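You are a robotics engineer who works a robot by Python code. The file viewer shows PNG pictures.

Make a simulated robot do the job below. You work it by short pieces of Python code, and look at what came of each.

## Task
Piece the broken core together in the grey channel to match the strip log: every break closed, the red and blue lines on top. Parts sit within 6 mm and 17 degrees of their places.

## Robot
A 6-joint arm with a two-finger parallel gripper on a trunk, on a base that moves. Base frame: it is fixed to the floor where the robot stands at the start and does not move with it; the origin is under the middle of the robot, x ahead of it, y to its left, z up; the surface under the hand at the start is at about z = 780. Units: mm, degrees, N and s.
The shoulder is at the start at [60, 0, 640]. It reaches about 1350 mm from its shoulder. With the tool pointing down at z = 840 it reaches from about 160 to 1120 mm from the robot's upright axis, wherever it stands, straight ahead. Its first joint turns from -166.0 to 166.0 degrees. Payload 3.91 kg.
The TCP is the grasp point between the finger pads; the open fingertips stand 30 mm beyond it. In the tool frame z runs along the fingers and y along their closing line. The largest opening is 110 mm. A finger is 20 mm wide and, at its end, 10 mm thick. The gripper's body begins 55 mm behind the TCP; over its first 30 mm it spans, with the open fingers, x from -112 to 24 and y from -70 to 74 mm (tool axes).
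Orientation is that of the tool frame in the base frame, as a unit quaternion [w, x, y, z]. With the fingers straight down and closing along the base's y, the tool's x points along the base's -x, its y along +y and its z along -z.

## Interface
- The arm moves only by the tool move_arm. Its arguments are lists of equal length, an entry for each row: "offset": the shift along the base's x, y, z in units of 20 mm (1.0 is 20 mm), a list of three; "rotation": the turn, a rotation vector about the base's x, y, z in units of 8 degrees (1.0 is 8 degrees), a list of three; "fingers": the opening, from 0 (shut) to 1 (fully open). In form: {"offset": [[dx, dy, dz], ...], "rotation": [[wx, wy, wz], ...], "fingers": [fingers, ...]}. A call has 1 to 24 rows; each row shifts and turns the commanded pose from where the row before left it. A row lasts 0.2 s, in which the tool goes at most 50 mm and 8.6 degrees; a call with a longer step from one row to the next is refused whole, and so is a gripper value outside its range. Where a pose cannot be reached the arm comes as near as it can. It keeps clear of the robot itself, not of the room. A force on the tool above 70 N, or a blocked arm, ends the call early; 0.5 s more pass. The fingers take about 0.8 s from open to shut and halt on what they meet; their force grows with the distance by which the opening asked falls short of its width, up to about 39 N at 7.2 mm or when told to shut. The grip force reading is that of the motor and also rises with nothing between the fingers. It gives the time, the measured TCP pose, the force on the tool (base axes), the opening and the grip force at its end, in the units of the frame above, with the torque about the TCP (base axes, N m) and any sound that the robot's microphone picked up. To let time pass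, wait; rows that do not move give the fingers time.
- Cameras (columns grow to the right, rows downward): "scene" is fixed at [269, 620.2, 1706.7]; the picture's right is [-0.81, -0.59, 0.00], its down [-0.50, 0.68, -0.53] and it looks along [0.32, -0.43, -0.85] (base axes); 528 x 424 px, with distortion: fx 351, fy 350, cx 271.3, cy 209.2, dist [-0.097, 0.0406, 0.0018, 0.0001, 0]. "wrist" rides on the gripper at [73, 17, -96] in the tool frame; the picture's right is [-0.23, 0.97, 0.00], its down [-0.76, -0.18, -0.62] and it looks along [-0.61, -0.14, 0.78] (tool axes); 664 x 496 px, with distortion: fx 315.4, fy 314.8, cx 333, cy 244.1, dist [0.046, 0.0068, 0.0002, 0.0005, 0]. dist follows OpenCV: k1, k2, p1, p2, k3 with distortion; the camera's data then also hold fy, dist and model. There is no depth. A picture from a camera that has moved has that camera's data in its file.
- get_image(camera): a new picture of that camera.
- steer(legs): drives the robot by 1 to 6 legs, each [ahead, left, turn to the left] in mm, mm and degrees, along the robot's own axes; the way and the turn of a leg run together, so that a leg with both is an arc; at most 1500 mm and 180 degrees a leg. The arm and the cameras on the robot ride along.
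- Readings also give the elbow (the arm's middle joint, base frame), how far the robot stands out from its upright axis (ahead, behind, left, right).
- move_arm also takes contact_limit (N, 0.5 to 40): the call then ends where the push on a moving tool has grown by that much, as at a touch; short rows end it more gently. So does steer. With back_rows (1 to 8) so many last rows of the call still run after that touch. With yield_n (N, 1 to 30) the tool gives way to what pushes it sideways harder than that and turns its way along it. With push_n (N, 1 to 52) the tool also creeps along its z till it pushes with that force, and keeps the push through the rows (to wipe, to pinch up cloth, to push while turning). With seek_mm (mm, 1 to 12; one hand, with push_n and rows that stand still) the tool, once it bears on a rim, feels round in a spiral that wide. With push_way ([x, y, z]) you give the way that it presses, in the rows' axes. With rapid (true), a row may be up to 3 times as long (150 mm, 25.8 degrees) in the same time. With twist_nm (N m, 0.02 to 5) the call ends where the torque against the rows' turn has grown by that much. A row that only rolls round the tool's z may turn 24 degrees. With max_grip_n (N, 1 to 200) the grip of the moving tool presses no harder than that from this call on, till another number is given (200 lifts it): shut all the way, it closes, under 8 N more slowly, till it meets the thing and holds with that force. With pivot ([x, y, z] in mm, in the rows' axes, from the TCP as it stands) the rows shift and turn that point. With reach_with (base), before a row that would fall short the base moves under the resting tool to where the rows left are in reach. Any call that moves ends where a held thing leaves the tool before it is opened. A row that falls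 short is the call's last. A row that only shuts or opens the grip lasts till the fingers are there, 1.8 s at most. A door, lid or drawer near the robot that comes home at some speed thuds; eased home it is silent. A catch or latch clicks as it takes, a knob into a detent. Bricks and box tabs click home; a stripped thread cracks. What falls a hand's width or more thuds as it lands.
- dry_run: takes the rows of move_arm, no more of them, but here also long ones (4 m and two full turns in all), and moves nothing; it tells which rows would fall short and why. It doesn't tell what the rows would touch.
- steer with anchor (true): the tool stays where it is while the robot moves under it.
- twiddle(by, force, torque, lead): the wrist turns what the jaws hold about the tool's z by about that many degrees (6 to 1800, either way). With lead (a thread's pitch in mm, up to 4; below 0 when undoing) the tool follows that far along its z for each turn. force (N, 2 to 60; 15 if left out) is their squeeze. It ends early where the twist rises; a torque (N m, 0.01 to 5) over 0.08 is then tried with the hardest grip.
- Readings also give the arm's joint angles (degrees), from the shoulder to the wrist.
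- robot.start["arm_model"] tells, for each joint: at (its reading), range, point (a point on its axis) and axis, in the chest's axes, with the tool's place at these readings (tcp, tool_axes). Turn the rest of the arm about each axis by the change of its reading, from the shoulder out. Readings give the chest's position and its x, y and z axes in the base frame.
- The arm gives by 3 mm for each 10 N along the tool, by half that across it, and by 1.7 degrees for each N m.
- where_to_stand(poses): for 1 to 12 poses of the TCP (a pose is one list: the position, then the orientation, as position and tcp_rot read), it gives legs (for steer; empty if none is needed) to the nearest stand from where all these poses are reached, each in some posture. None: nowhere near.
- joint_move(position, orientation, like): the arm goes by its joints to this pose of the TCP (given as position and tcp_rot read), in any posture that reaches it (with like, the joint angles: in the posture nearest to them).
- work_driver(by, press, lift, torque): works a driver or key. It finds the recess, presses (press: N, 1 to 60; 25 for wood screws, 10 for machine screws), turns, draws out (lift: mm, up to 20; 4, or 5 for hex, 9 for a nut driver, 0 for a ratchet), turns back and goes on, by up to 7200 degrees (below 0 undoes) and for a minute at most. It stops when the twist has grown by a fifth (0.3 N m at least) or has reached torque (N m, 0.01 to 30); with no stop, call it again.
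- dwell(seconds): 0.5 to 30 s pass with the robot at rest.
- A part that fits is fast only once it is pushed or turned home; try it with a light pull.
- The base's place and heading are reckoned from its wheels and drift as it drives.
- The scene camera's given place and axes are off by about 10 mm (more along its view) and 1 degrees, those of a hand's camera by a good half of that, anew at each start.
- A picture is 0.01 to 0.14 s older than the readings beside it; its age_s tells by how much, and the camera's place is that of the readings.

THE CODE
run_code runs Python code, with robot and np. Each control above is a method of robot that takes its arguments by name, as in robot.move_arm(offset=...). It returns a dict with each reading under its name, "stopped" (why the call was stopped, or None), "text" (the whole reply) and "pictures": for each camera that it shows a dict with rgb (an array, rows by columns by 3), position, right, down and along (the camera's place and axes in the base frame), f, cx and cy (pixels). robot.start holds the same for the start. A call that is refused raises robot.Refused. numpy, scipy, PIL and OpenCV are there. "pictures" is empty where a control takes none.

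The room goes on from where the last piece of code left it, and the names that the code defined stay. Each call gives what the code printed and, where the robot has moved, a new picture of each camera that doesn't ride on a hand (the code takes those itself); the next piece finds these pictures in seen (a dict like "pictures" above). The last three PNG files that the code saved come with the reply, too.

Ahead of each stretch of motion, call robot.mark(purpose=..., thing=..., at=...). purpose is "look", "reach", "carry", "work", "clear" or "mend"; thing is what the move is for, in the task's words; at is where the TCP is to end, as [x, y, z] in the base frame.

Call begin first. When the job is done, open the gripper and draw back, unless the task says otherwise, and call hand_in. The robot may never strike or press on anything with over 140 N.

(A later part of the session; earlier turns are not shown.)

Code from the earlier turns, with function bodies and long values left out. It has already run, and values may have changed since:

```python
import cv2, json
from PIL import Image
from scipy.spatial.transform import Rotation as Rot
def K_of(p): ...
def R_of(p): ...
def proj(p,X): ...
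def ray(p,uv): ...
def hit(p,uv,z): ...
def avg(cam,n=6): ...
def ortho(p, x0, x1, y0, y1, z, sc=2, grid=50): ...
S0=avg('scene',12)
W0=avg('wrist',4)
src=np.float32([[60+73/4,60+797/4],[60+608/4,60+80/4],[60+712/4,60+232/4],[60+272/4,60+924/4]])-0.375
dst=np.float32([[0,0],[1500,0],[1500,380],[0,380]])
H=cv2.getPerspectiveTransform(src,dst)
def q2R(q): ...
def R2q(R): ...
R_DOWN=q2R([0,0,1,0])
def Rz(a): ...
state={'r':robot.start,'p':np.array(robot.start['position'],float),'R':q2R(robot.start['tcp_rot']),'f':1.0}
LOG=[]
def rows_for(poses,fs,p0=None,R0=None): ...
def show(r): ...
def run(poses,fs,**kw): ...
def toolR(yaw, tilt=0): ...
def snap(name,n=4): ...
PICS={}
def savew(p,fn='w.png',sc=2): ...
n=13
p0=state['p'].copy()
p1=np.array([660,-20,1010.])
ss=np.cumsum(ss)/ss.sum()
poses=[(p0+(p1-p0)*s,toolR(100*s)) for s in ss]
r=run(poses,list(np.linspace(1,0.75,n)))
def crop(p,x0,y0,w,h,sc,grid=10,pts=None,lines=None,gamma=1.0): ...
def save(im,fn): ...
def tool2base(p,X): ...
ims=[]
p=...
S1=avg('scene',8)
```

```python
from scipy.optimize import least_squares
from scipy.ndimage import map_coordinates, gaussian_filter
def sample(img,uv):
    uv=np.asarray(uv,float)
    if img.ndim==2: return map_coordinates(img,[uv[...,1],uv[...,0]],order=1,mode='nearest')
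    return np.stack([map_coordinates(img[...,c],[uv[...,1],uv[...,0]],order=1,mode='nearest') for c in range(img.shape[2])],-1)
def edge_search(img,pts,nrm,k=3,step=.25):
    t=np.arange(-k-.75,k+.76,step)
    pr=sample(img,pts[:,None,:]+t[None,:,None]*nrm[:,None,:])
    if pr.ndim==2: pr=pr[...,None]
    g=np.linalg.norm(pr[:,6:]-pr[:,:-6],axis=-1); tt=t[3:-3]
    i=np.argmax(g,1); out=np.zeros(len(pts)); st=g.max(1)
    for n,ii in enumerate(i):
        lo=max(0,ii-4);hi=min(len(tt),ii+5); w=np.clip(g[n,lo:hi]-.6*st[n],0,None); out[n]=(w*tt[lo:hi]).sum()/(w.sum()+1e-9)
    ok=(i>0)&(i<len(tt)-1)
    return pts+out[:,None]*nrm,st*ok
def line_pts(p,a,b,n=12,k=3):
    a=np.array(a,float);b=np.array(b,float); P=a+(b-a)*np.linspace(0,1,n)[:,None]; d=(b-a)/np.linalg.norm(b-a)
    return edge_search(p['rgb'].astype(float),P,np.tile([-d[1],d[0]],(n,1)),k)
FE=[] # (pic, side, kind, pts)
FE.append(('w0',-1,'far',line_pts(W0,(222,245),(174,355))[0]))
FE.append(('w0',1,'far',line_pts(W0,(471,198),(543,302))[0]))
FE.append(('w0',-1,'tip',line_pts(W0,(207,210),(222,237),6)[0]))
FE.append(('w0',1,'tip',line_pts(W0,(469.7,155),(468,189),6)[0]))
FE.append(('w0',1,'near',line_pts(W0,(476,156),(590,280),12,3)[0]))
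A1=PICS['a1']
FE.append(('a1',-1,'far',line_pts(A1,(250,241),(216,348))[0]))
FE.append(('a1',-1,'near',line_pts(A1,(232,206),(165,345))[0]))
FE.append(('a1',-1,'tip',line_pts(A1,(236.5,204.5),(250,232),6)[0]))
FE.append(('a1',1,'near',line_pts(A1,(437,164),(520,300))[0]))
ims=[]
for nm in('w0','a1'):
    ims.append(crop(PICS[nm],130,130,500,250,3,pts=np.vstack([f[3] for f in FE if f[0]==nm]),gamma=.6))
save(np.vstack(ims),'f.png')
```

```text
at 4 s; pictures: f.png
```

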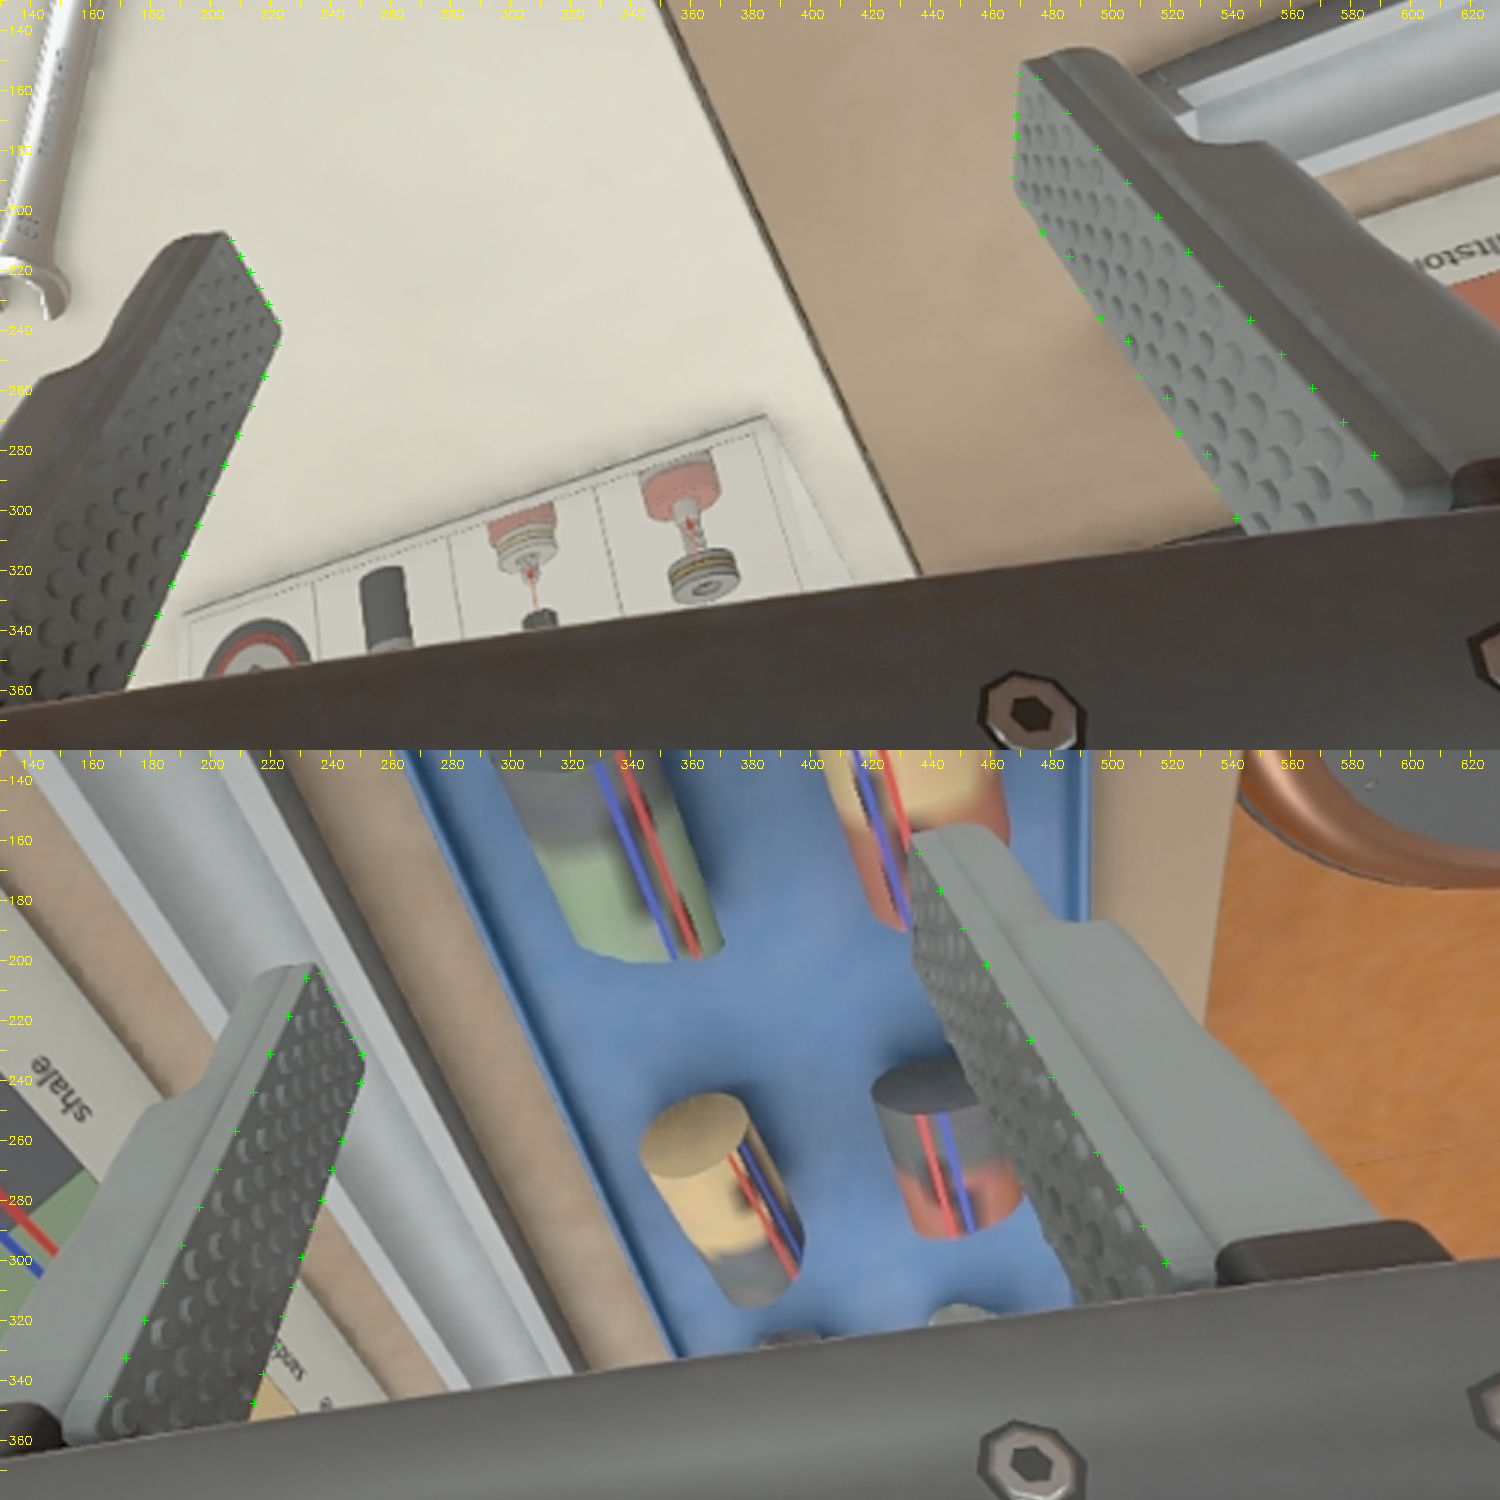

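```python
RC0=R_of(dict(right=[-0.2262,0.9741,0.0],down=[-0.7622,-0.1765,-0.6228],along=[-0.6065,-0.1415,0.7823]))
PC0=np.array([73,17,-96.])
INTR={k:W0[k] for k in('f','fy','cx','cy','dist')}
def camtool(m):
    R=Rot.from_rotvec(m[3:6],degrees=True).apply(RC0)
    return dict(INTR,position=PC0+m[:3],right=R[0],down=R[1],along=R[2])
def und(p,uv): return cv2.undistortPoints(np.asarray(uv,float).reshape(-1,1,2),K_of(p),np.asarray(p['dist'],float)).reshape(-1,2)
def line_res(p,uv,A,B):
    d=ray(p,uv); n=np.cross(np.array(A,float)-p['position'],np.array(B,float)-p['position']); n/=np.linalg.norm(n)
    return (d@n)*p['f']/(d@np.array(p['along']))**0.5
def finger_res(m,hw=10,tz=30,dg=0):
    c=camtool(m); out=[]
    for nm,s,kind,uv in FE:
        y=s*(PICS[nm]['gw']/2+dg)
        A,B={'far':([-hw,y,0],[-hw,y,30]),'near':([hw,y,0],[hw,y,30]),'tip':([-10,y,tz],[10,y,tz])}[kind]
        out.append(line_res(c,uv,A,B))
    return np.concatenate(out)
f=lambda x: np.r_[finger_res(x[:6])/.5,x[:3]/6,x[3:6]/.7]
s=least_squares(f,np.zeros(6),loss='soft_l1'); print(np.round(s.x,2),np.std(finger_res(s.x)))
f=lambda x: np.r_[finger_res(x[:6],x[6],30,x[7])/.5,x[:3]/6,x[3:6]/.7,(x[6]-10)/1,x[7]/1]
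s=least_squares(f,np.r_[np.zeros(6),10,0],loss='soft_l1'); print(np.round(s.x,2),np.std(finger_res(s.x[:6],s.x[6],30,s.x[7])))
MNT=s.x[:6].copy()
print(np.round(finger_res(s.x[:6],s.x[6],30,s.x[7]),1))
save(np.vstack([crop(W0,500,0,164,260,5)[:1300],]),'w0.png')
save(crop(A1,0,0,380,250,4),'a1.png')
```

```text
[-4.55 -2.27  9.31 -0.16 -0.52 -0.15] 0.8148604530764171
[-4.6  -1.79  8.1  -0.12 -0.21  0.11  9.67  0.38] 0.5429056094176493
[ 0.1  0.1  0.1 -0.   0.   0.1 -0.1 -0.1  0.1  0.1  0.1 -0.  -0.3 -0.4
  2.2 -0.4 -0.5  2.4 -0.5  2.3 -0.5  2.5 -0.5 -0.8  0.   0.2  0.2  0.2
  0.1 -0.   0.1 -0.  -0.1  0.1  0.2 -0.2  0.   0.  -0.1 -0.1  0.  -0.
  0.   0.1  0.2  0.3  0.3  0.4 -0.1 -0.2 -0.1 -0.1 -0.  -0.1 -0.4 -0.1
 -0.1  1.  -0.3 -0.1  0.1 -0.  -0.   0.   0.1  0.   0.1  0.1  0.2  0.1
  0.1  0.   0.  -0.1 -0.1 -0.1 -0.2 -0.1  0.3 -0.1  0.1  0.1 -0.2  0.
  0.2 -0.1 -0.2 -0.1 -0.3 -0.2]
at 4 s; pictures: w0.png, a1.png
```

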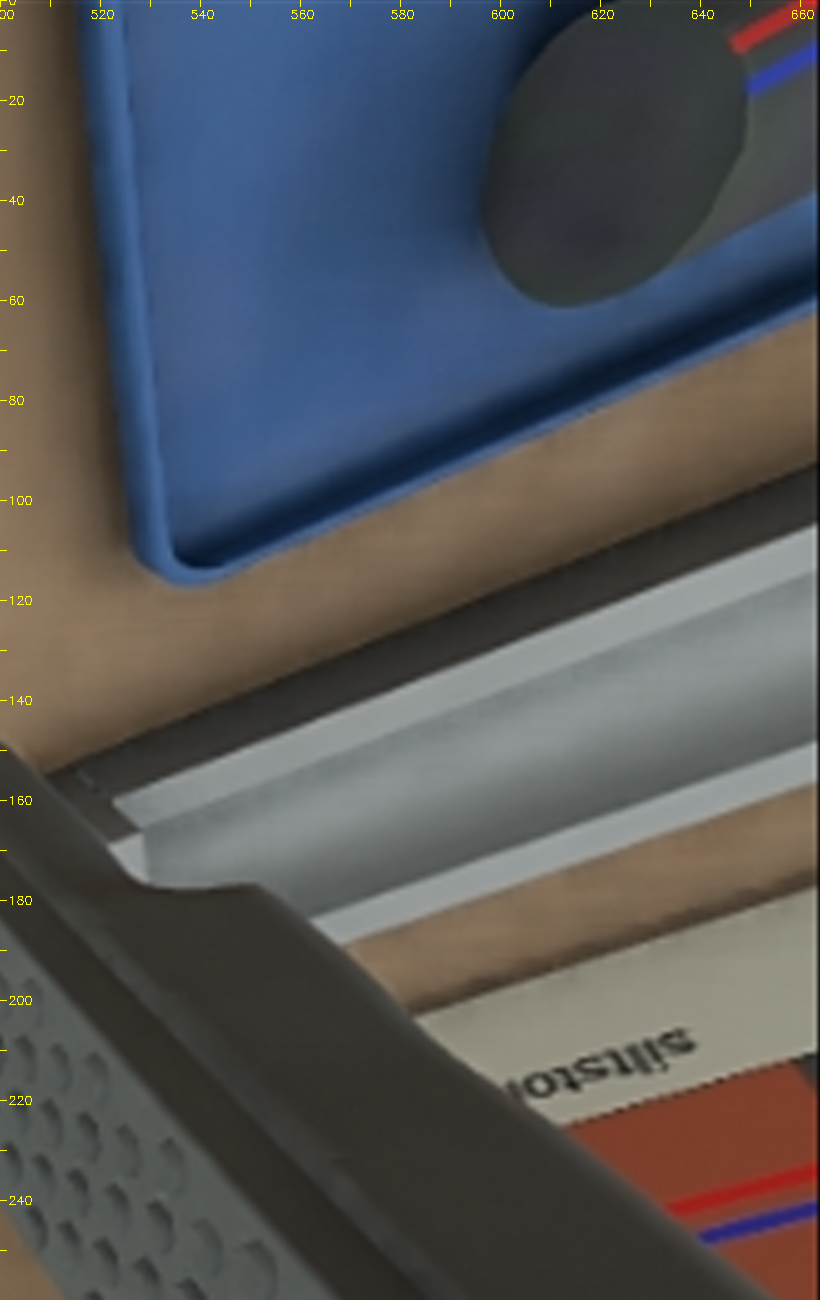

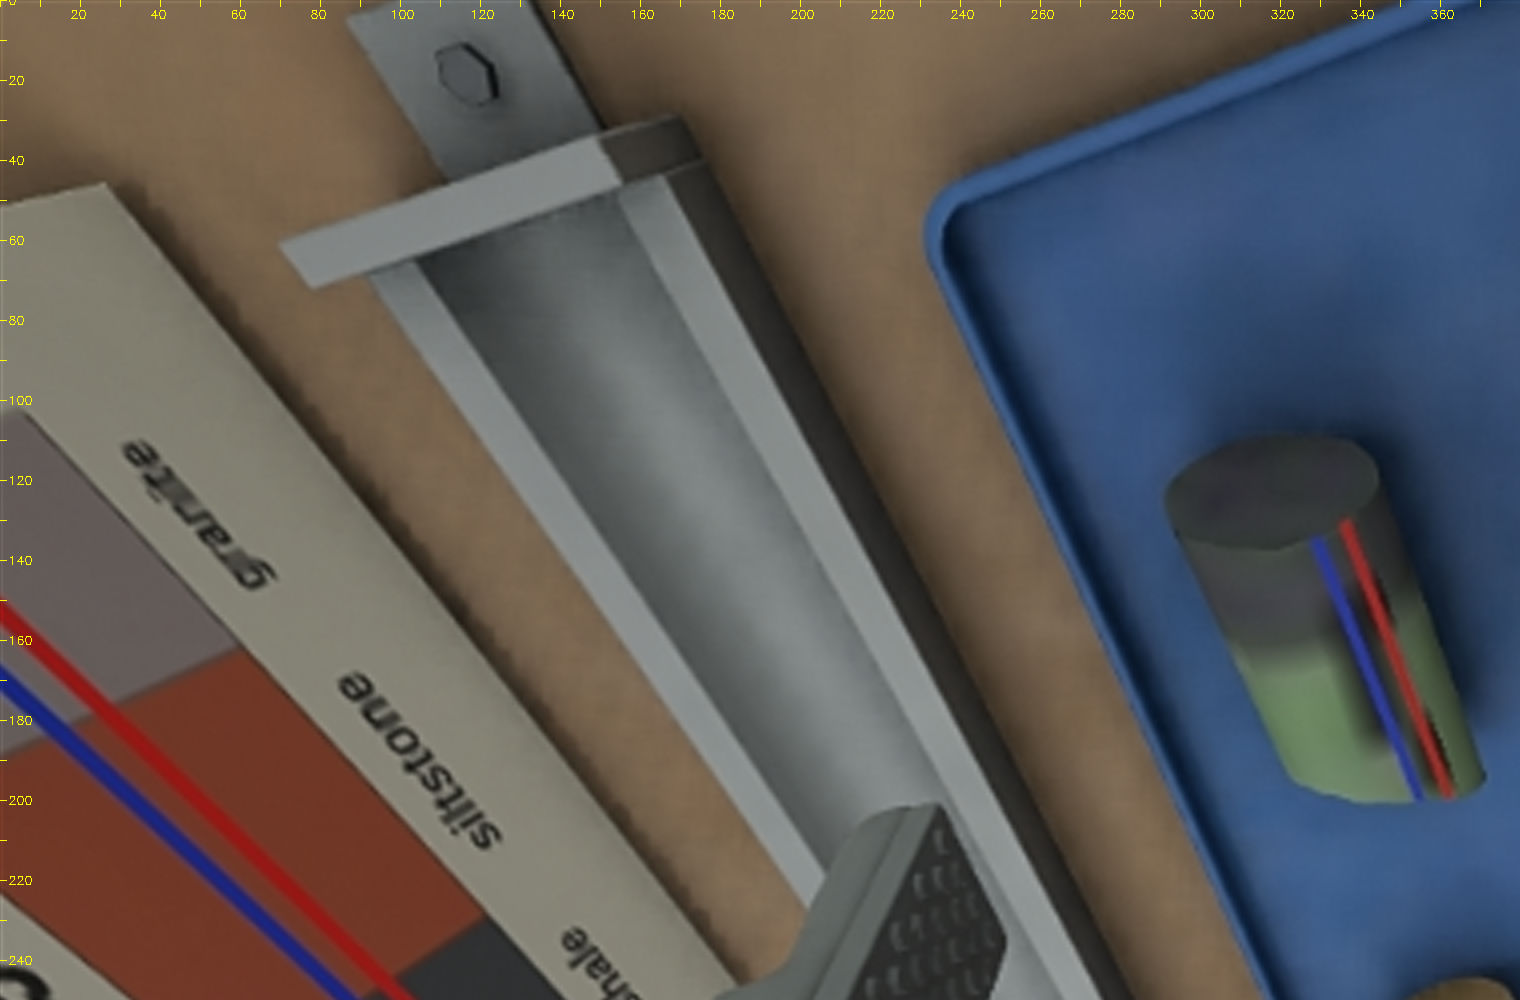

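```python
def wcam(p,m=None,d=None):
    m=MNT if m is None else m
    c=camtool(m); tR=p['tR']; 
    tp=p.get('tpe',p['tp'])
    if d is not None: tp=tp+d[:3]; tR=Rot.from_rotvec(d[3:6],degrees=True)*tR
    R=tR.apply(np.array([c['right'],c['down'],c['along']]))
    return dict(INTR,position=tp+tR.apply(c['position']),right=R[0],down=R[1],along=R[2],rgb=p['rgb'])
for p in PICS.values():
    p['tpc']=p['position']-p['tR'].apply(PC0); p['tpe']=(p['tp']+p['tpc'])/2; print(p['tp'],np.round(p['tpc'],1))
def tri(obs):
    A=np.zeros((3,3));b=np.zeros(3);rs=[]
    for c,uv in obs:
        d=ray(c,uv)[0]; M=np.eye(3)-np.outer(d,d); A+=M; b+=M@c['position']; rs.append((c['position'],M))
    X=np.linalg.solve(A,b); return X,[round(float(np.linalg.norm(M@(X-o))),1) for o,M in rs]
c0=wcam(W0);c1=wcam(A1)
for nm,a,b in [('rim',(522.3,160),(166.3,43.8)),('plbot',(514,152.8),(176.5,39.5)),('pltop',(528,166.5),(156,45.5)),('red',(646.5,9.5),(336,130)),('blue',(649.7,17.5),(328.7,134.3)),('log',(658.5,212),(121,229)),('tray',(532,113.5),(236,50))]:
    X,e=tri([(c0,a),(c1,b)]); print(nm,np.round(X,1),e)
for z in (780,): print(hit(c1,[(176.5,39.5),(170,28.5),(26,46)],z))
```

```text
[ 647.2 -262.3 1084.7] [ 645.  -264.2 1084.7]
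[ 660.1  -18.5 1010.4] [ 659.   -18.8 1010.7]
rim [790.  -59.5 801.6] [1.8, 1.8]
plbot [789.8 -60.  780.3] [1.6, 1.6]
pltop [790.8 -60.3 817.9] [1.8, 1.8]
red [659.6   3.  829.6] [1.2, 1.2]
blue [665.7   5.3 832.5] [1.0, 1.0]
log [896.3 102.3 818.6] [1.3, 1.3]
tray [739.1 -52.6 792.8] [1.6, 1.6]
[[788.21971486 -59.51907767 780.        ]
 [790.54819218 -66.8812606  780.        ]
 [911.30322965 -57.35254827 780.        ]]
at 4 s; pictures: none, as the robot has not moved
```

```python
P3=np.array([[790,-59.5,801.6],[789.8,-60,780.3],[790.8,-60.3,817.9],[659.6,3,829.6],[896.3,102.3,818.6],[739.1,-52.6,792.8],[911.3,-57.4,780]])
uv=proj(S0,P3)
F=tool2base(W0,np.array([[10,65,30],[-10,65,30],[10,-55,30],[-10,-55,30.]]))
print(uv, proj(S0,F))
save(crop(S0,190,70,150,130,8,pts=uv),'s.png')
save(crop(S0,300,0,100,90,10,pts=proj(S0,F)),'s1.png')
```

```text
[[266.65667636 139.79427706]
 [266.85147133 143.89465007]
 [266.55907709 136.29671436]
 [287.30604271 162.78367731]
 [212.40586209 151.14870283]
 [277.26626914 149.12313186]
 [239.87481089 129.90161182]] [[335.11412605  75.88277151]
 [329.30360603  73.33742819]
 [354.48021087  56.98601425]
 [348.87367082  54.67393122]]
at 4 s; pictures: s.png, s1.png
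```

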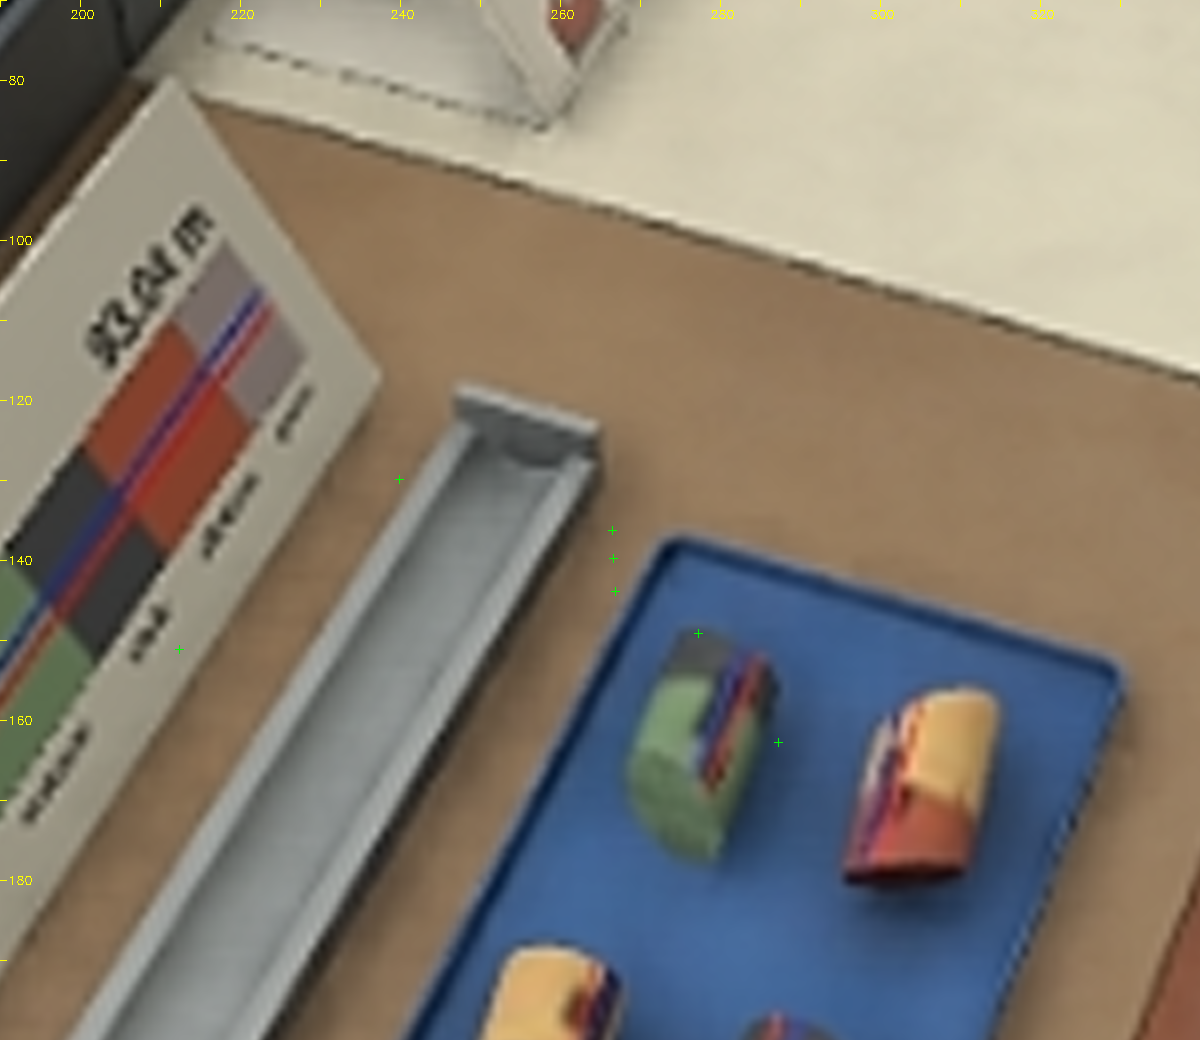

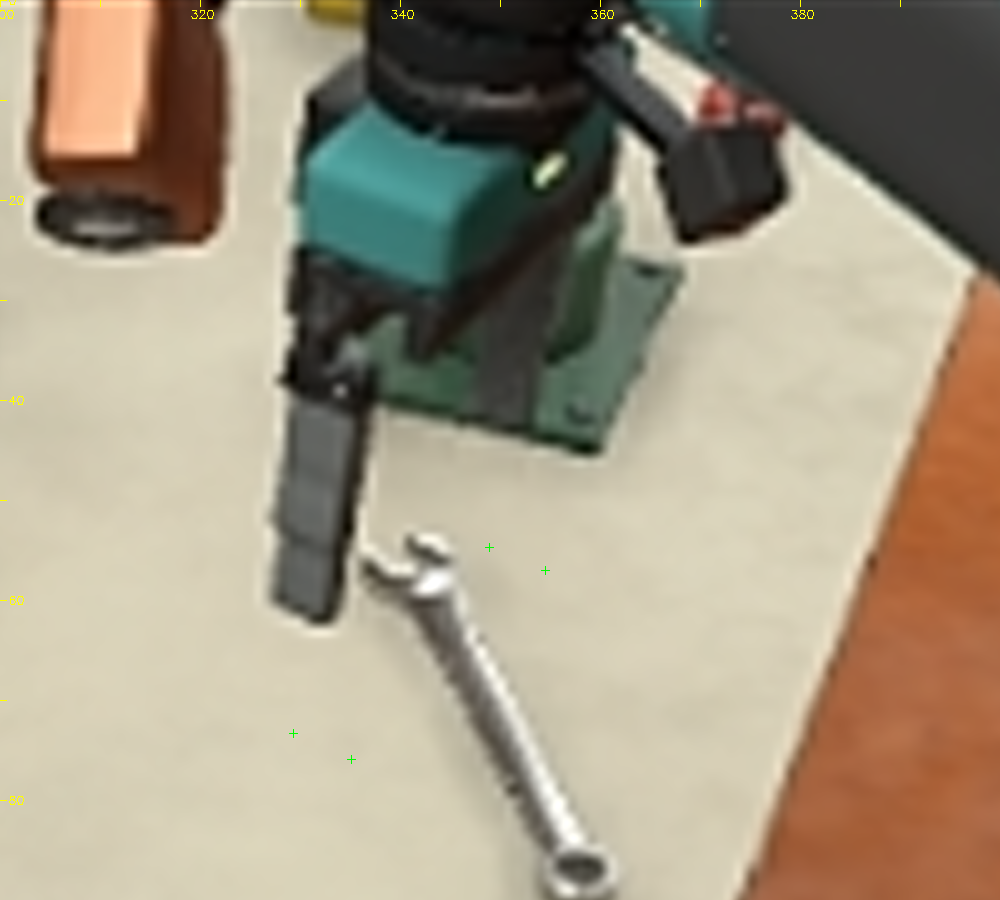

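```python
def scam(d,p=None):
    p=S0 if p is None else p
    R=Rot.from_rotvec(d[3:6],degrees=True).apply(R_of(S0))
    return dict(p,position=S0['position']+d[:3],right=R[0],down=R[1],along=R[2])
SP3=np.vstack([P3,F[:2]]); SUV=np.array([(264.3,127.7),(264.8,131.3),(264.3,124.3),(285,151.8),(210.5,138.7),(274.8,137.3),(237.7,117),(332.8,62.5),(327,60)])
s=least_squares(lambda d:np.r_[(proj(scam(d),SP3)-SUV).ravel()/.6,d[:3]/10,d[3:]/1.2],np.zeros(6)); SD=s.x; print(np.round(SD,2),np.round(proj(scam(SD),SP3)-SUV,1))
SC=scam(SD)
save(ortho(SC,300,900,-150,800,812,1.5),'o.png')
save(ortho(wcam(A1),480,900,-100,300,812,3),'o1.png')
```

```text
[-6.67 -2.03  0.73  1.51  1.13 -0.06] [[ 0.1 -0.1]
 [-0.2  0.4]
 [-0.  -0.3]
 [-0.  -1.1]
 [-0.6  0.4]
 [ 0.3 -0.3]
 [-0.1  0.6]
 [ 0.3  0.3]
 [ 0.2  0.2]]
at 4 s; pictures: o.png, o1.png
```

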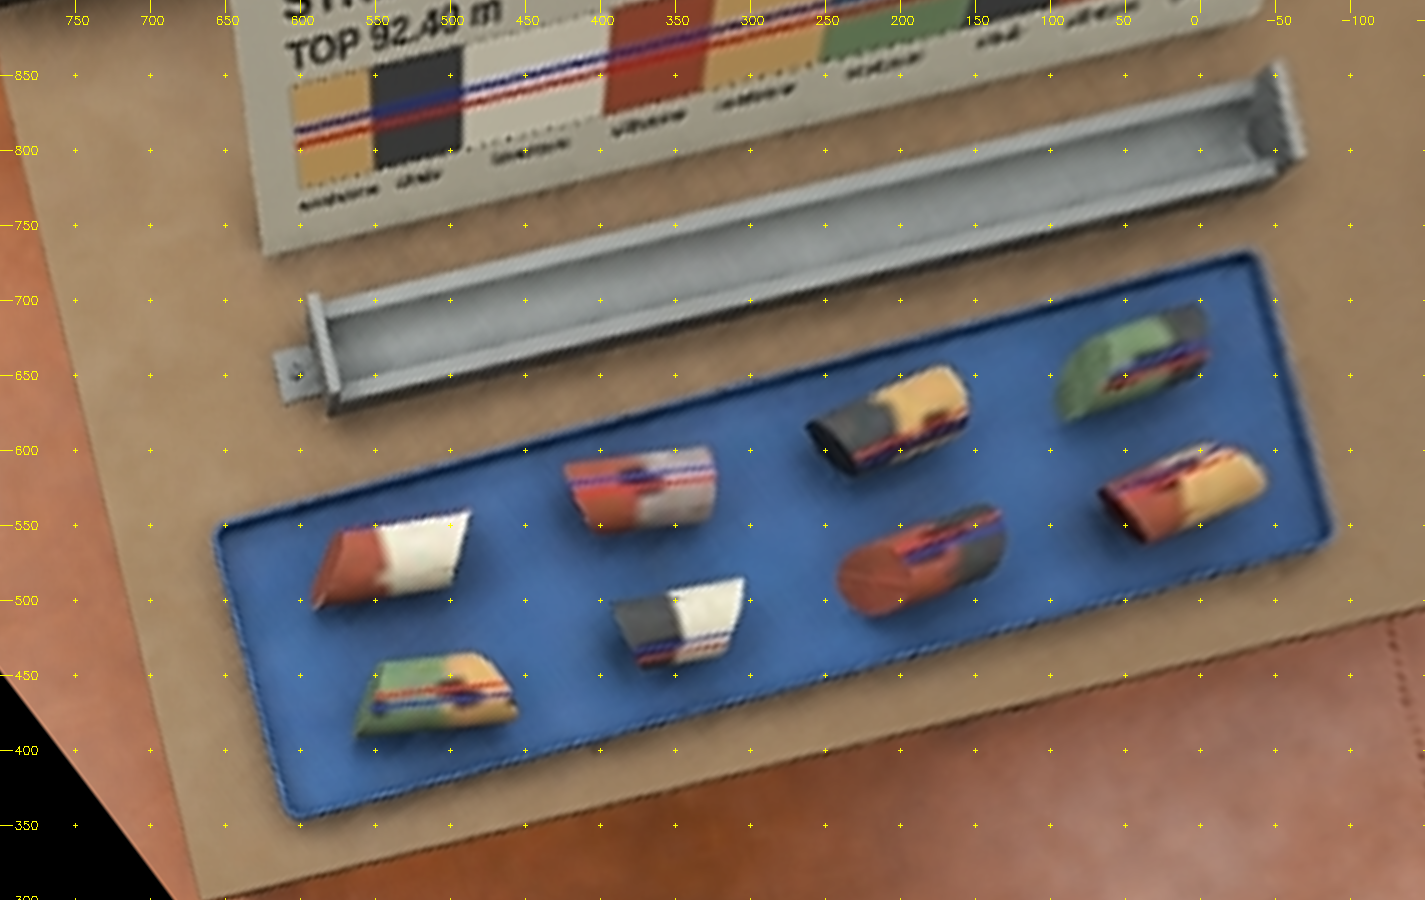

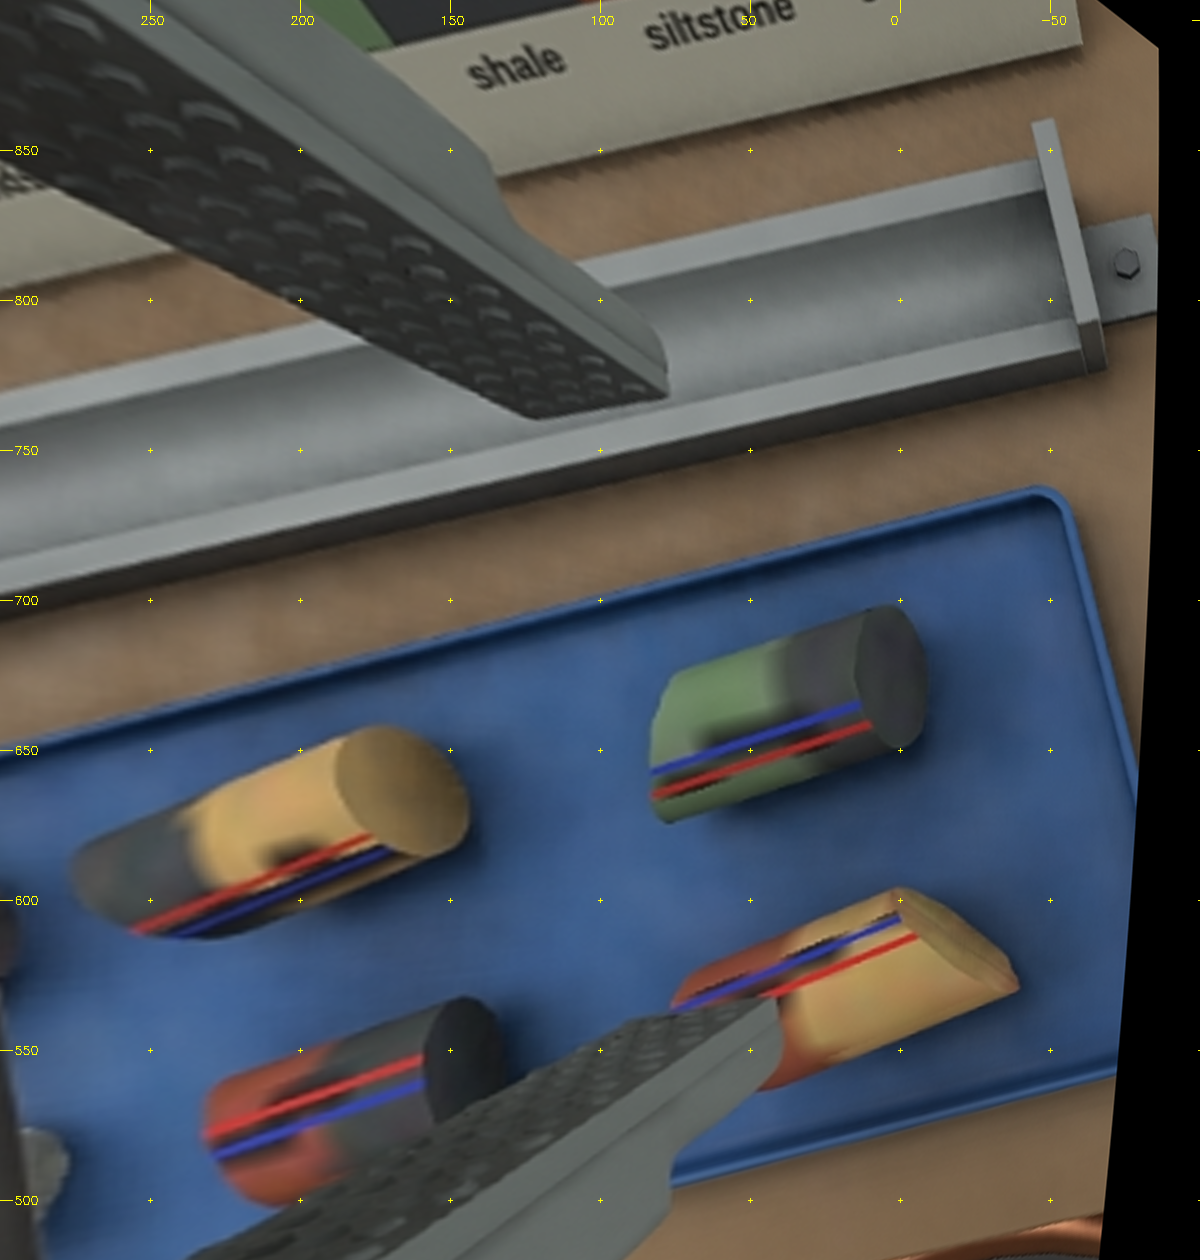

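```python
from scipy.spatial import ConvexHull
# piece: dict c(3), R (Rotation: columns e,v,w) ; shape: h, top slopes a(2), bottom slopes b(2)
def frame(yaw,roll,pitch=0): return Rot.from_euler('z',yaw,degrees=True)*Rot.from_euler('y',pitch,degrees=True)*Rot.from_euler('x',roll,degrees=True)
TH=np.radians(np.arange(0,360,7.5))
def rims(sh,rad,th=TH):
    v=rad*np.sin(th);w=rad*np.cos(th)
    return np.c_[sh[0]+sh[1]*v+sh[2]*w,v,w],np.c_[-sh[0]+sh[3]*v+sh[4]*w,v,w]
GL={'rad':24.,'la':9.}
def lines3(sh,rad,la):
    t,b=rims(sh,rad+.2,np.radians([la,-la])); return (t[0],b[0]),(t[1],b[1])  # red, blue
def hullpoly(cam,c,R,sh,rad):
    t,b=rims(sh,rad); uv=proj(cam,c+R.apply(np.vstack([t,b]))); return uv[ConvexHull(uv).vertices]
def poly_sd(P,q):
    A=P;B=np.roll(P,-1,0);d=B-A;L=np.linalg.norm(d,axis=1);n=np.c_[d[:,1],-d[:,0]]/L[:,None]
    return ((q[:,None,:]-A[None])*n[None]).sum(-1).max(1)
def poly_sample(P,step):
    A=P;B=np.roll(P,-1,0);d=B-A;L=np.linalg.norm(d,axis=1);cs=np.r_[0,np.cumsum(L)]
    s=np.arange(0,cs[-1],step);i=np.searchsorted(cs,s,'right')-1
    return A[i]+d[i]*((s-cs[i])/L[i])[:,None],np.c_[d[i,1],-d[i,0]]/L[i][:,None]
def handmask(p):
    c=camtool(MNT); m=np.zeros((496,664),np.uint8); g=p['gw']/2
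    for s in(1,-1):
        for (z0,z1,t) in((30.5,10,11),(12,-50,18)):
            X=np.array([[x,s*y,z] for x in(-10.5,10.5) for y in(g-.5,g+t) for z in(z0,z1)]); uv=proj(c,X)
            cv2.fillConvexPoly(m,np.round(uv[ConvexHull(uv).vertices]).astype(np.int32),1)
    cv2.fillConvexPoly(m,np.array([[0,380],[664,294],[664,496],[0,496]],np.int32),1)
    m=cv2.dilate(m,np.ones((5,5),np.uint8)); m[:2]=1;m[:,:2]=1;m[:,-2:]=1; return m
def feats(p):
    if 'ft' not in p:
        x=p['rgb'].astype(float); s=x.sum(-1)+30
        p['ft']=dict(bl=(x[...,2]-x[...,0])/s*300, red=(x[...,0]-x[...,1])/s*300, blue=(x[...,2]-x[...,1])/s*300, rgb=x)
        p['mask']=handmask(p) if 'gw' in p else np.zeros(x.shape[:2],np.uint8)
    return p['ft']
def free(p,q):
    h,w=p['mask'].shape; ins=(q[:,0]>1)&(q[:,0]<w-2)&(q[:,1]>1)&(q[:,1]<h-2)
    return ins&(sample(p['mask'].astype(float),q)<.01)
def sil_obs(p,cam,c,R,sh,k,mode='tray'):
    ft=feats(p); P=hullpoly(cam,c,R,sh,GL['rad']); q,n=poly_sample(P,2 if 'gw' not in p else 4)
    t=np.arange(-k-1,k+1.01,.25); pts=q[:,None]+t[None,:,None]*n[:,None]
    if mode=='tray':
        pr=sample(ft['bl'],pts); g=pr[:,8:]-pr[:,:-8]; i=g.argmax(1); tt=t[4:-4]; ok=(g.max(1)>8)&(i>0)&(i<len(tt)-1)
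        q1=q+tt[i][:,None]*n
        q2,st=edge_search(ft['rgb'],q1,n,1.5); q1=np.where((st>15)[:,None],q2,q1)
    else:
        q1,st=edge_search(ft['rgb'],q,n,k); ok=st>10
    return q1[ok&free(p,q1)&free(p,q)]
def line_obs(p,cam,c,R,sh,k):
    ft=feats(p); out=[]
    for (A,B),key in zip(lines3(sh,GL['rad'],GL['la']),('red','blue')):
        X=c+R.apply(A+(B-A)*np.linspace(.1,.9,14)[:,None]); q=proj(cam,X)
        nn=R.apply([0,A[1],A[2]]); vv=cam['position']-X; cosv=vv@nn/np.linalg.norm(nn)/np.linalg.norm(vv,axis=1)
        d=q[-1]-q[0]; d/=np.linalg.norm(d); n=np.array([-d[1],d[0]])
        wd=max(1.5,3.2*cam['f']/np.linalg.norm(vv,axis=1).mean())
        t=np.arange(-k,k+.01,.2); pts=q[:,None]+t[None,:,None]*n
        pr=sample(ft[key],pts)-.5*(sample(ft[key],pts+wd*n)+sample(ft[key],pts-wd*n))
        i=pr.argmax(1); mx=pr.max(1); w=np.clip(pr-.5*mx[:,None],0,None)*(np.abs(t[None]-t[i][:,None])<wd)
        q1=q+((w*t).sum(1)/(w.sum(1)+1e-9))[:,None]*n
        out.append(q1[(mx>6)&(i>0)&(i<len(t)-1)&free(p,q1)&(cosv>.25)])
    return out
def piece_res(cam,c,R,sh,ob,rad,la):
    r=[]
    if len(ob['sil']): r.append(poly_sd(hullpoly(cam,c,R,sh,rad),ob['sil']))
    for (A,B),q in zip(lines3(sh,rad,la),ob['lines']):
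        if len(q): r.append(line_res(cam,q,c+R.apply(A),c+R.apply(B)))
    for (li,en,uv) in ob.get('ends',[]):
        r.append(2*(proj(cam,c+R.apply(lines3(sh,rad,la)[li][en]))-uv))
    return np.concatenate(r) if r else np.zeros(0)
def draw_piece(cam,c,R,sh):
    t,b=rims(sh,GL['rad']); L=[hullpoly(cam,c,R,sh,GL['rad'])]; L[0]=np.vstack([L[0],L[0][:1]])
    for rr,nv in((t,np.array([1,-sh[1],-sh[2]])),(b,-np.array([1,-sh[3],-sh[4]]))):
        if R.apply(nv)@(cam['position']-c-R.apply(rr.mean(0)))>0: L.append(proj(cam,c+R.apply(np.vstack([rr,rr[:1]]))))
    for A,B in lines3(sh,GL['rad'],GL['la']): L.append(proj(cam,c+R.apply([A,B])))
    return L
# x,y,yaw(e towards TOP),roll ; roll>0 turns w towards -v
PC={1:[620,200,-68,45],2:[485,345,102,-48],3:[527,537,-78,-60],4:[570,10,112,30],5:[436,505,-85,12],6:[657,42,108,-30],7:[525,180,-70,-15],8:[573,370,95,0]}
SH={1:[40,0,0,0,0],2:[33,0,0,0,0],3:[42,0,0,0,0],4:[40,0,0,0,0],5:[42,0,0,0,0],6:[40,0,0,0,0],7:[40,0,0,0,0],8:[42,0,0,0,0]}
PC={k:np.array(v,float) for k,v in PC.items()}; SH={k:np.array(v,float) for k,v in SH.items()}
GL['z']=809.
def pp(k): return np.r_[PC[k][:2],GL['z']],frame(PC[k][2],PC[k][3])
def getcam(nm): 
    return scam(SD,PICS[nm]) if nm.startswith('s') else wcam(PICS[nm],d=PICS[nm].get('d'))
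PICS['s0']=S0
def overlay(nm,ks,box,sc):
    cam=getcam(nm); L=[]
    for k in ks: L+=draw_piece(cam,*pp(k),SH[k])
    return crop(PICS[nm],*box,sc,lines=L)
save(overlay('s0',range(1,9),(180,140,150,215),6),'s.png'); save(overlay('a1',[1,4,6,7],(280,40,210,290),4),'w.png')
```

```text
at 4 s; pictures: s.png, w.png
```

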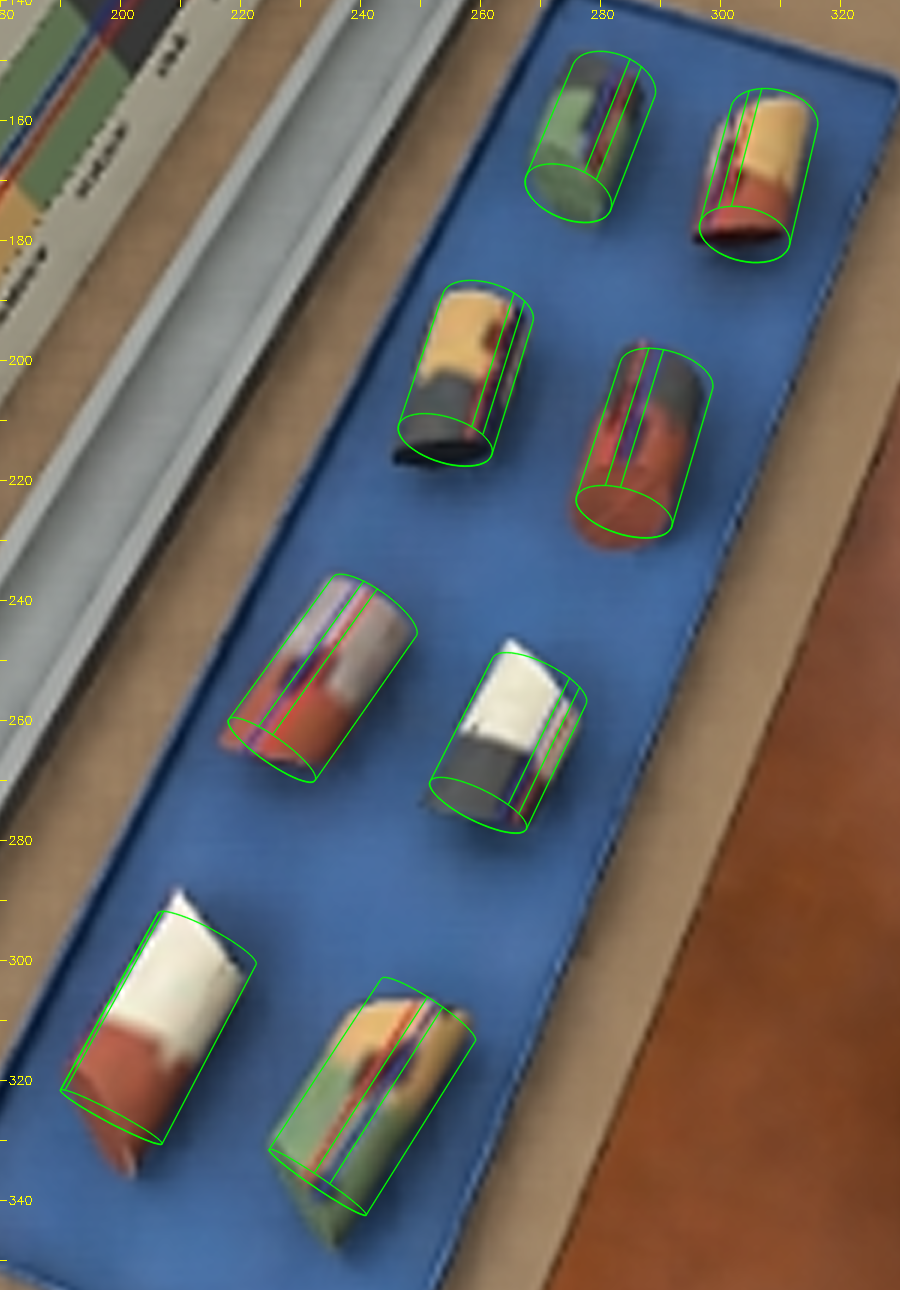

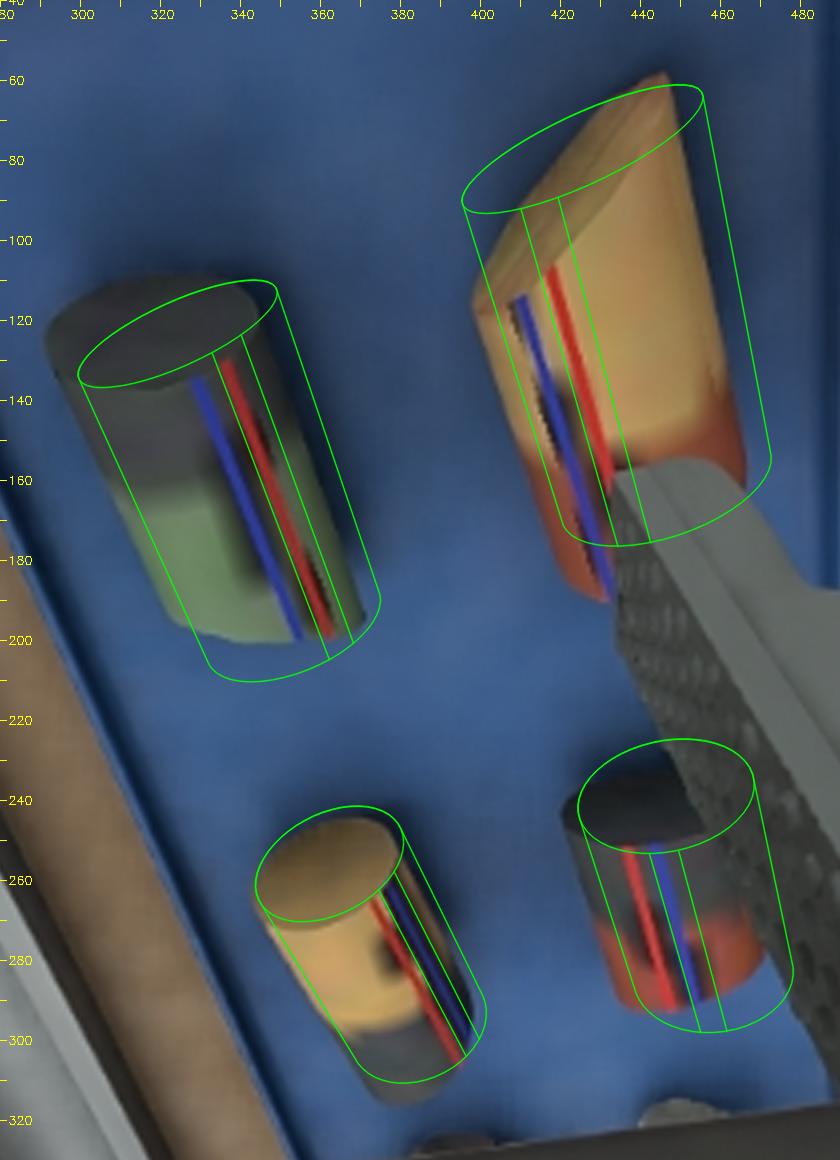

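```python
ENDS={('s0',6):[(0,0,(278.8,168.1))],('s0',7):[(0,1,(281,216.6)),(1,1,(284,217))],('s0',1):[(0,1,(258,212.7))],('s0',5):[(0,1,(230.9,336.8)),(1,1,(233.1,339))],('s0',4):[(1,0,(298,177.6))],
('a1',6):[(0,1,(336,130)),(1,1,(328.7,134.3)),(0,0,(361.5,199.3)),(1,0,(354.5,200.3))],('a1',4):[(0,1,(417.5,106.5)),(1,1,(409.7,114))],('a1',1):[(0,0,(373,265)),(0,1,(395,306))],
('a1',7):[(0,0,(436.5,251.7)),(1,0,(443.3,251)),(0,1,(447.7,292.5)),(1,1,(453.7,290.5))],('w0',6):[(0,1,(646.5,9.5)),(1,1,(649.7,17.5))]}
VIEWS={'s0':list(range(1,9)),'a1':[1,4,6,7],'w0':[6]}
OBS={}
def observe(nm,k,ks,kl):
    p=PICS[nm]; cam=getcam(nm); c,R=pp(k); f=.6 if nm.startswith('s') else 1
    OBS[nm,k]=dict(sil=sil_obs(p,cam,c,R,SH[k],ks*f),lines=line_obs(p,cam,c,R,SH[k],max(1.5,kl*f)) if kl else [[],[]],ends=ENDS.get((nm,k),[]))
def joint_fit(verbose=True):
    global SD
    wn=[n for n in VIEWS if not n.startswith('s')]
    x0=np.r_[np.concatenate([np.r_[PC[k],SH[k]] for k in range(1,9)]),GL['z'],GL['rad'],GL['la'],SD,np.concatenate([PICS[n].get('d',np.zeros(6)) for n in wn])]
    blocks=[(nm,k) for nm in VIEWS for k in VIEWS[nm] if (nm,k) in OBS]
    def f(x,sp=False):
        z,rad,la=x[72:75]; sd=x[75:81]; ds={n:x[81+6*i:87+6*i] for i,n in enumerate(wn)}
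        cams={n:(scam(sd,PICS[n]) if n.startswith('s') else wcam(PICS[n],d=ds[n])) for n in VIEWS}
        r=[];dep=[]
        for nm,k in blocks:
            v=x[9*k-9:9*k]; r.append(piece_res(cams[nm],np.r_[v[:2],z],frame(v[2],v[3]),v[4:],OBS[nm,k],rad,la)/.7)
            dep.append(list(range(9*k-9,9*k))+[72,73,74]+(list(range(75,81)) if nm.startswith('s') else list(range(81+6*wn.index(nm),87+6*wn.index(nm)))))
        S=x[:72].reshape(8,9)
        r.append(np.r_[((S[:-1,7:9]-S[1:,5:7])/.04).ravel(),S[0,5:7]/.03,S[7,7:9]/.03,S[:,5:].ravel()/1.5,(proj(scam(sd),SP3)-SUV).ravel()/1.2,sd[:3]/10,np.concatenate([np.r_[d[:3]/.5,d[3:]/.07] for d in ds.values()])]); dep.append(list(range(len(x))))
        return r if sp else np.concatenate(r)
    s=least_squares(f,x0,loss='soft_l1',x_scale=np.r_[np.tile([1,1,1,2,1,.05,.05,.05,.05],8),1,.5,.5,np.tile([1,1,1,.1,.1,.1],1+len(wn))],max_nfev=12)
    x=s.x
    for k in range(1,9): PC[k]=x[9*k-9:9*k-5].copy(); SH[k]=x[9*k-5:9*k].copy()
    GL['z'],GL['rad'],GL['la']=x[72:75]; SD=x[75:81]
    for i,n in enumerate(wn): PICS[n]['d']=x[81+6*i:87+6*i]
    if verbose:
        for k in range(1,9): print(k,np.round(PC[k],1),np.round(SH[k],2))
        print(GL,np.round(SD,2),{n:np.round(PICS[n]['d'],2) for n in wn},'len',sum(2*SH[k][0] for k in SH))
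import time; t0=time.time()
for ks,kl in((8,0),(5,4),(3,3),(2,2)):
    for nm in VIEWS:
        for k in VIEWS[nm]: observe(nm,k,ks,kl)
    joint_fit(ks==2)
print(time.time()-t0)
save(overlay('s0',range(1,9),(180,140,150,215),6),'s.png'); save(overlay('a1',[1,4,6,7],(280,40,210,290),4),'w.png')
```

```text
1 [622.5 204.4 -67.9  45.1] [ 3.946e+01 -0.000e+00 -0.000e+00 -5.300e-01  3.000e-02]
2 [488.9 350.6  99.9 -48.7] [34.11 -0.51  0.04  0.33  0.28]
3 [537.1 540.  -82.7 -45.6] [43.86  0.34  0.28 -0.05  0.58]
4 [573.7  15.6 112.1  29.6] [36.04 -0.05  0.57 -0.51  0.25]
5 [446.3 517.  -84.5  15.9] [41.9  -0.49  0.25  0.49  0.07]
6 [664.   39.5 108.1 -30. ] [3.867e+01 5.000e-01 2.000e-02 1.000e-01 2.900e-01]
7 [531.2 182.6 -70.8 -15.2] [37.21  0.08  0.3  -0.29  0.48]
8 [580.6 372.9  96.   -1.4] [41.48 -0.29  0.48 -0.   -0.  ]
{'rad': np.float64(23.58006731765031), 'la': np.float64(8.890927699441574), 'z': np.float64(807.9685192075507)} [ 5.38 -4.84 13.93  2.17  1.49 -0.69] {'a1': array([ 0.78, -0.18,  0.03, -0.01, -0.05, -0.  ]), 'w0': array([-1.03,  0.22, -0.08,  0.01,  0.06,  0.06])} len 625.4381665938914
109.72740864753723
at 4 s; pictures: s.png, w.png
```

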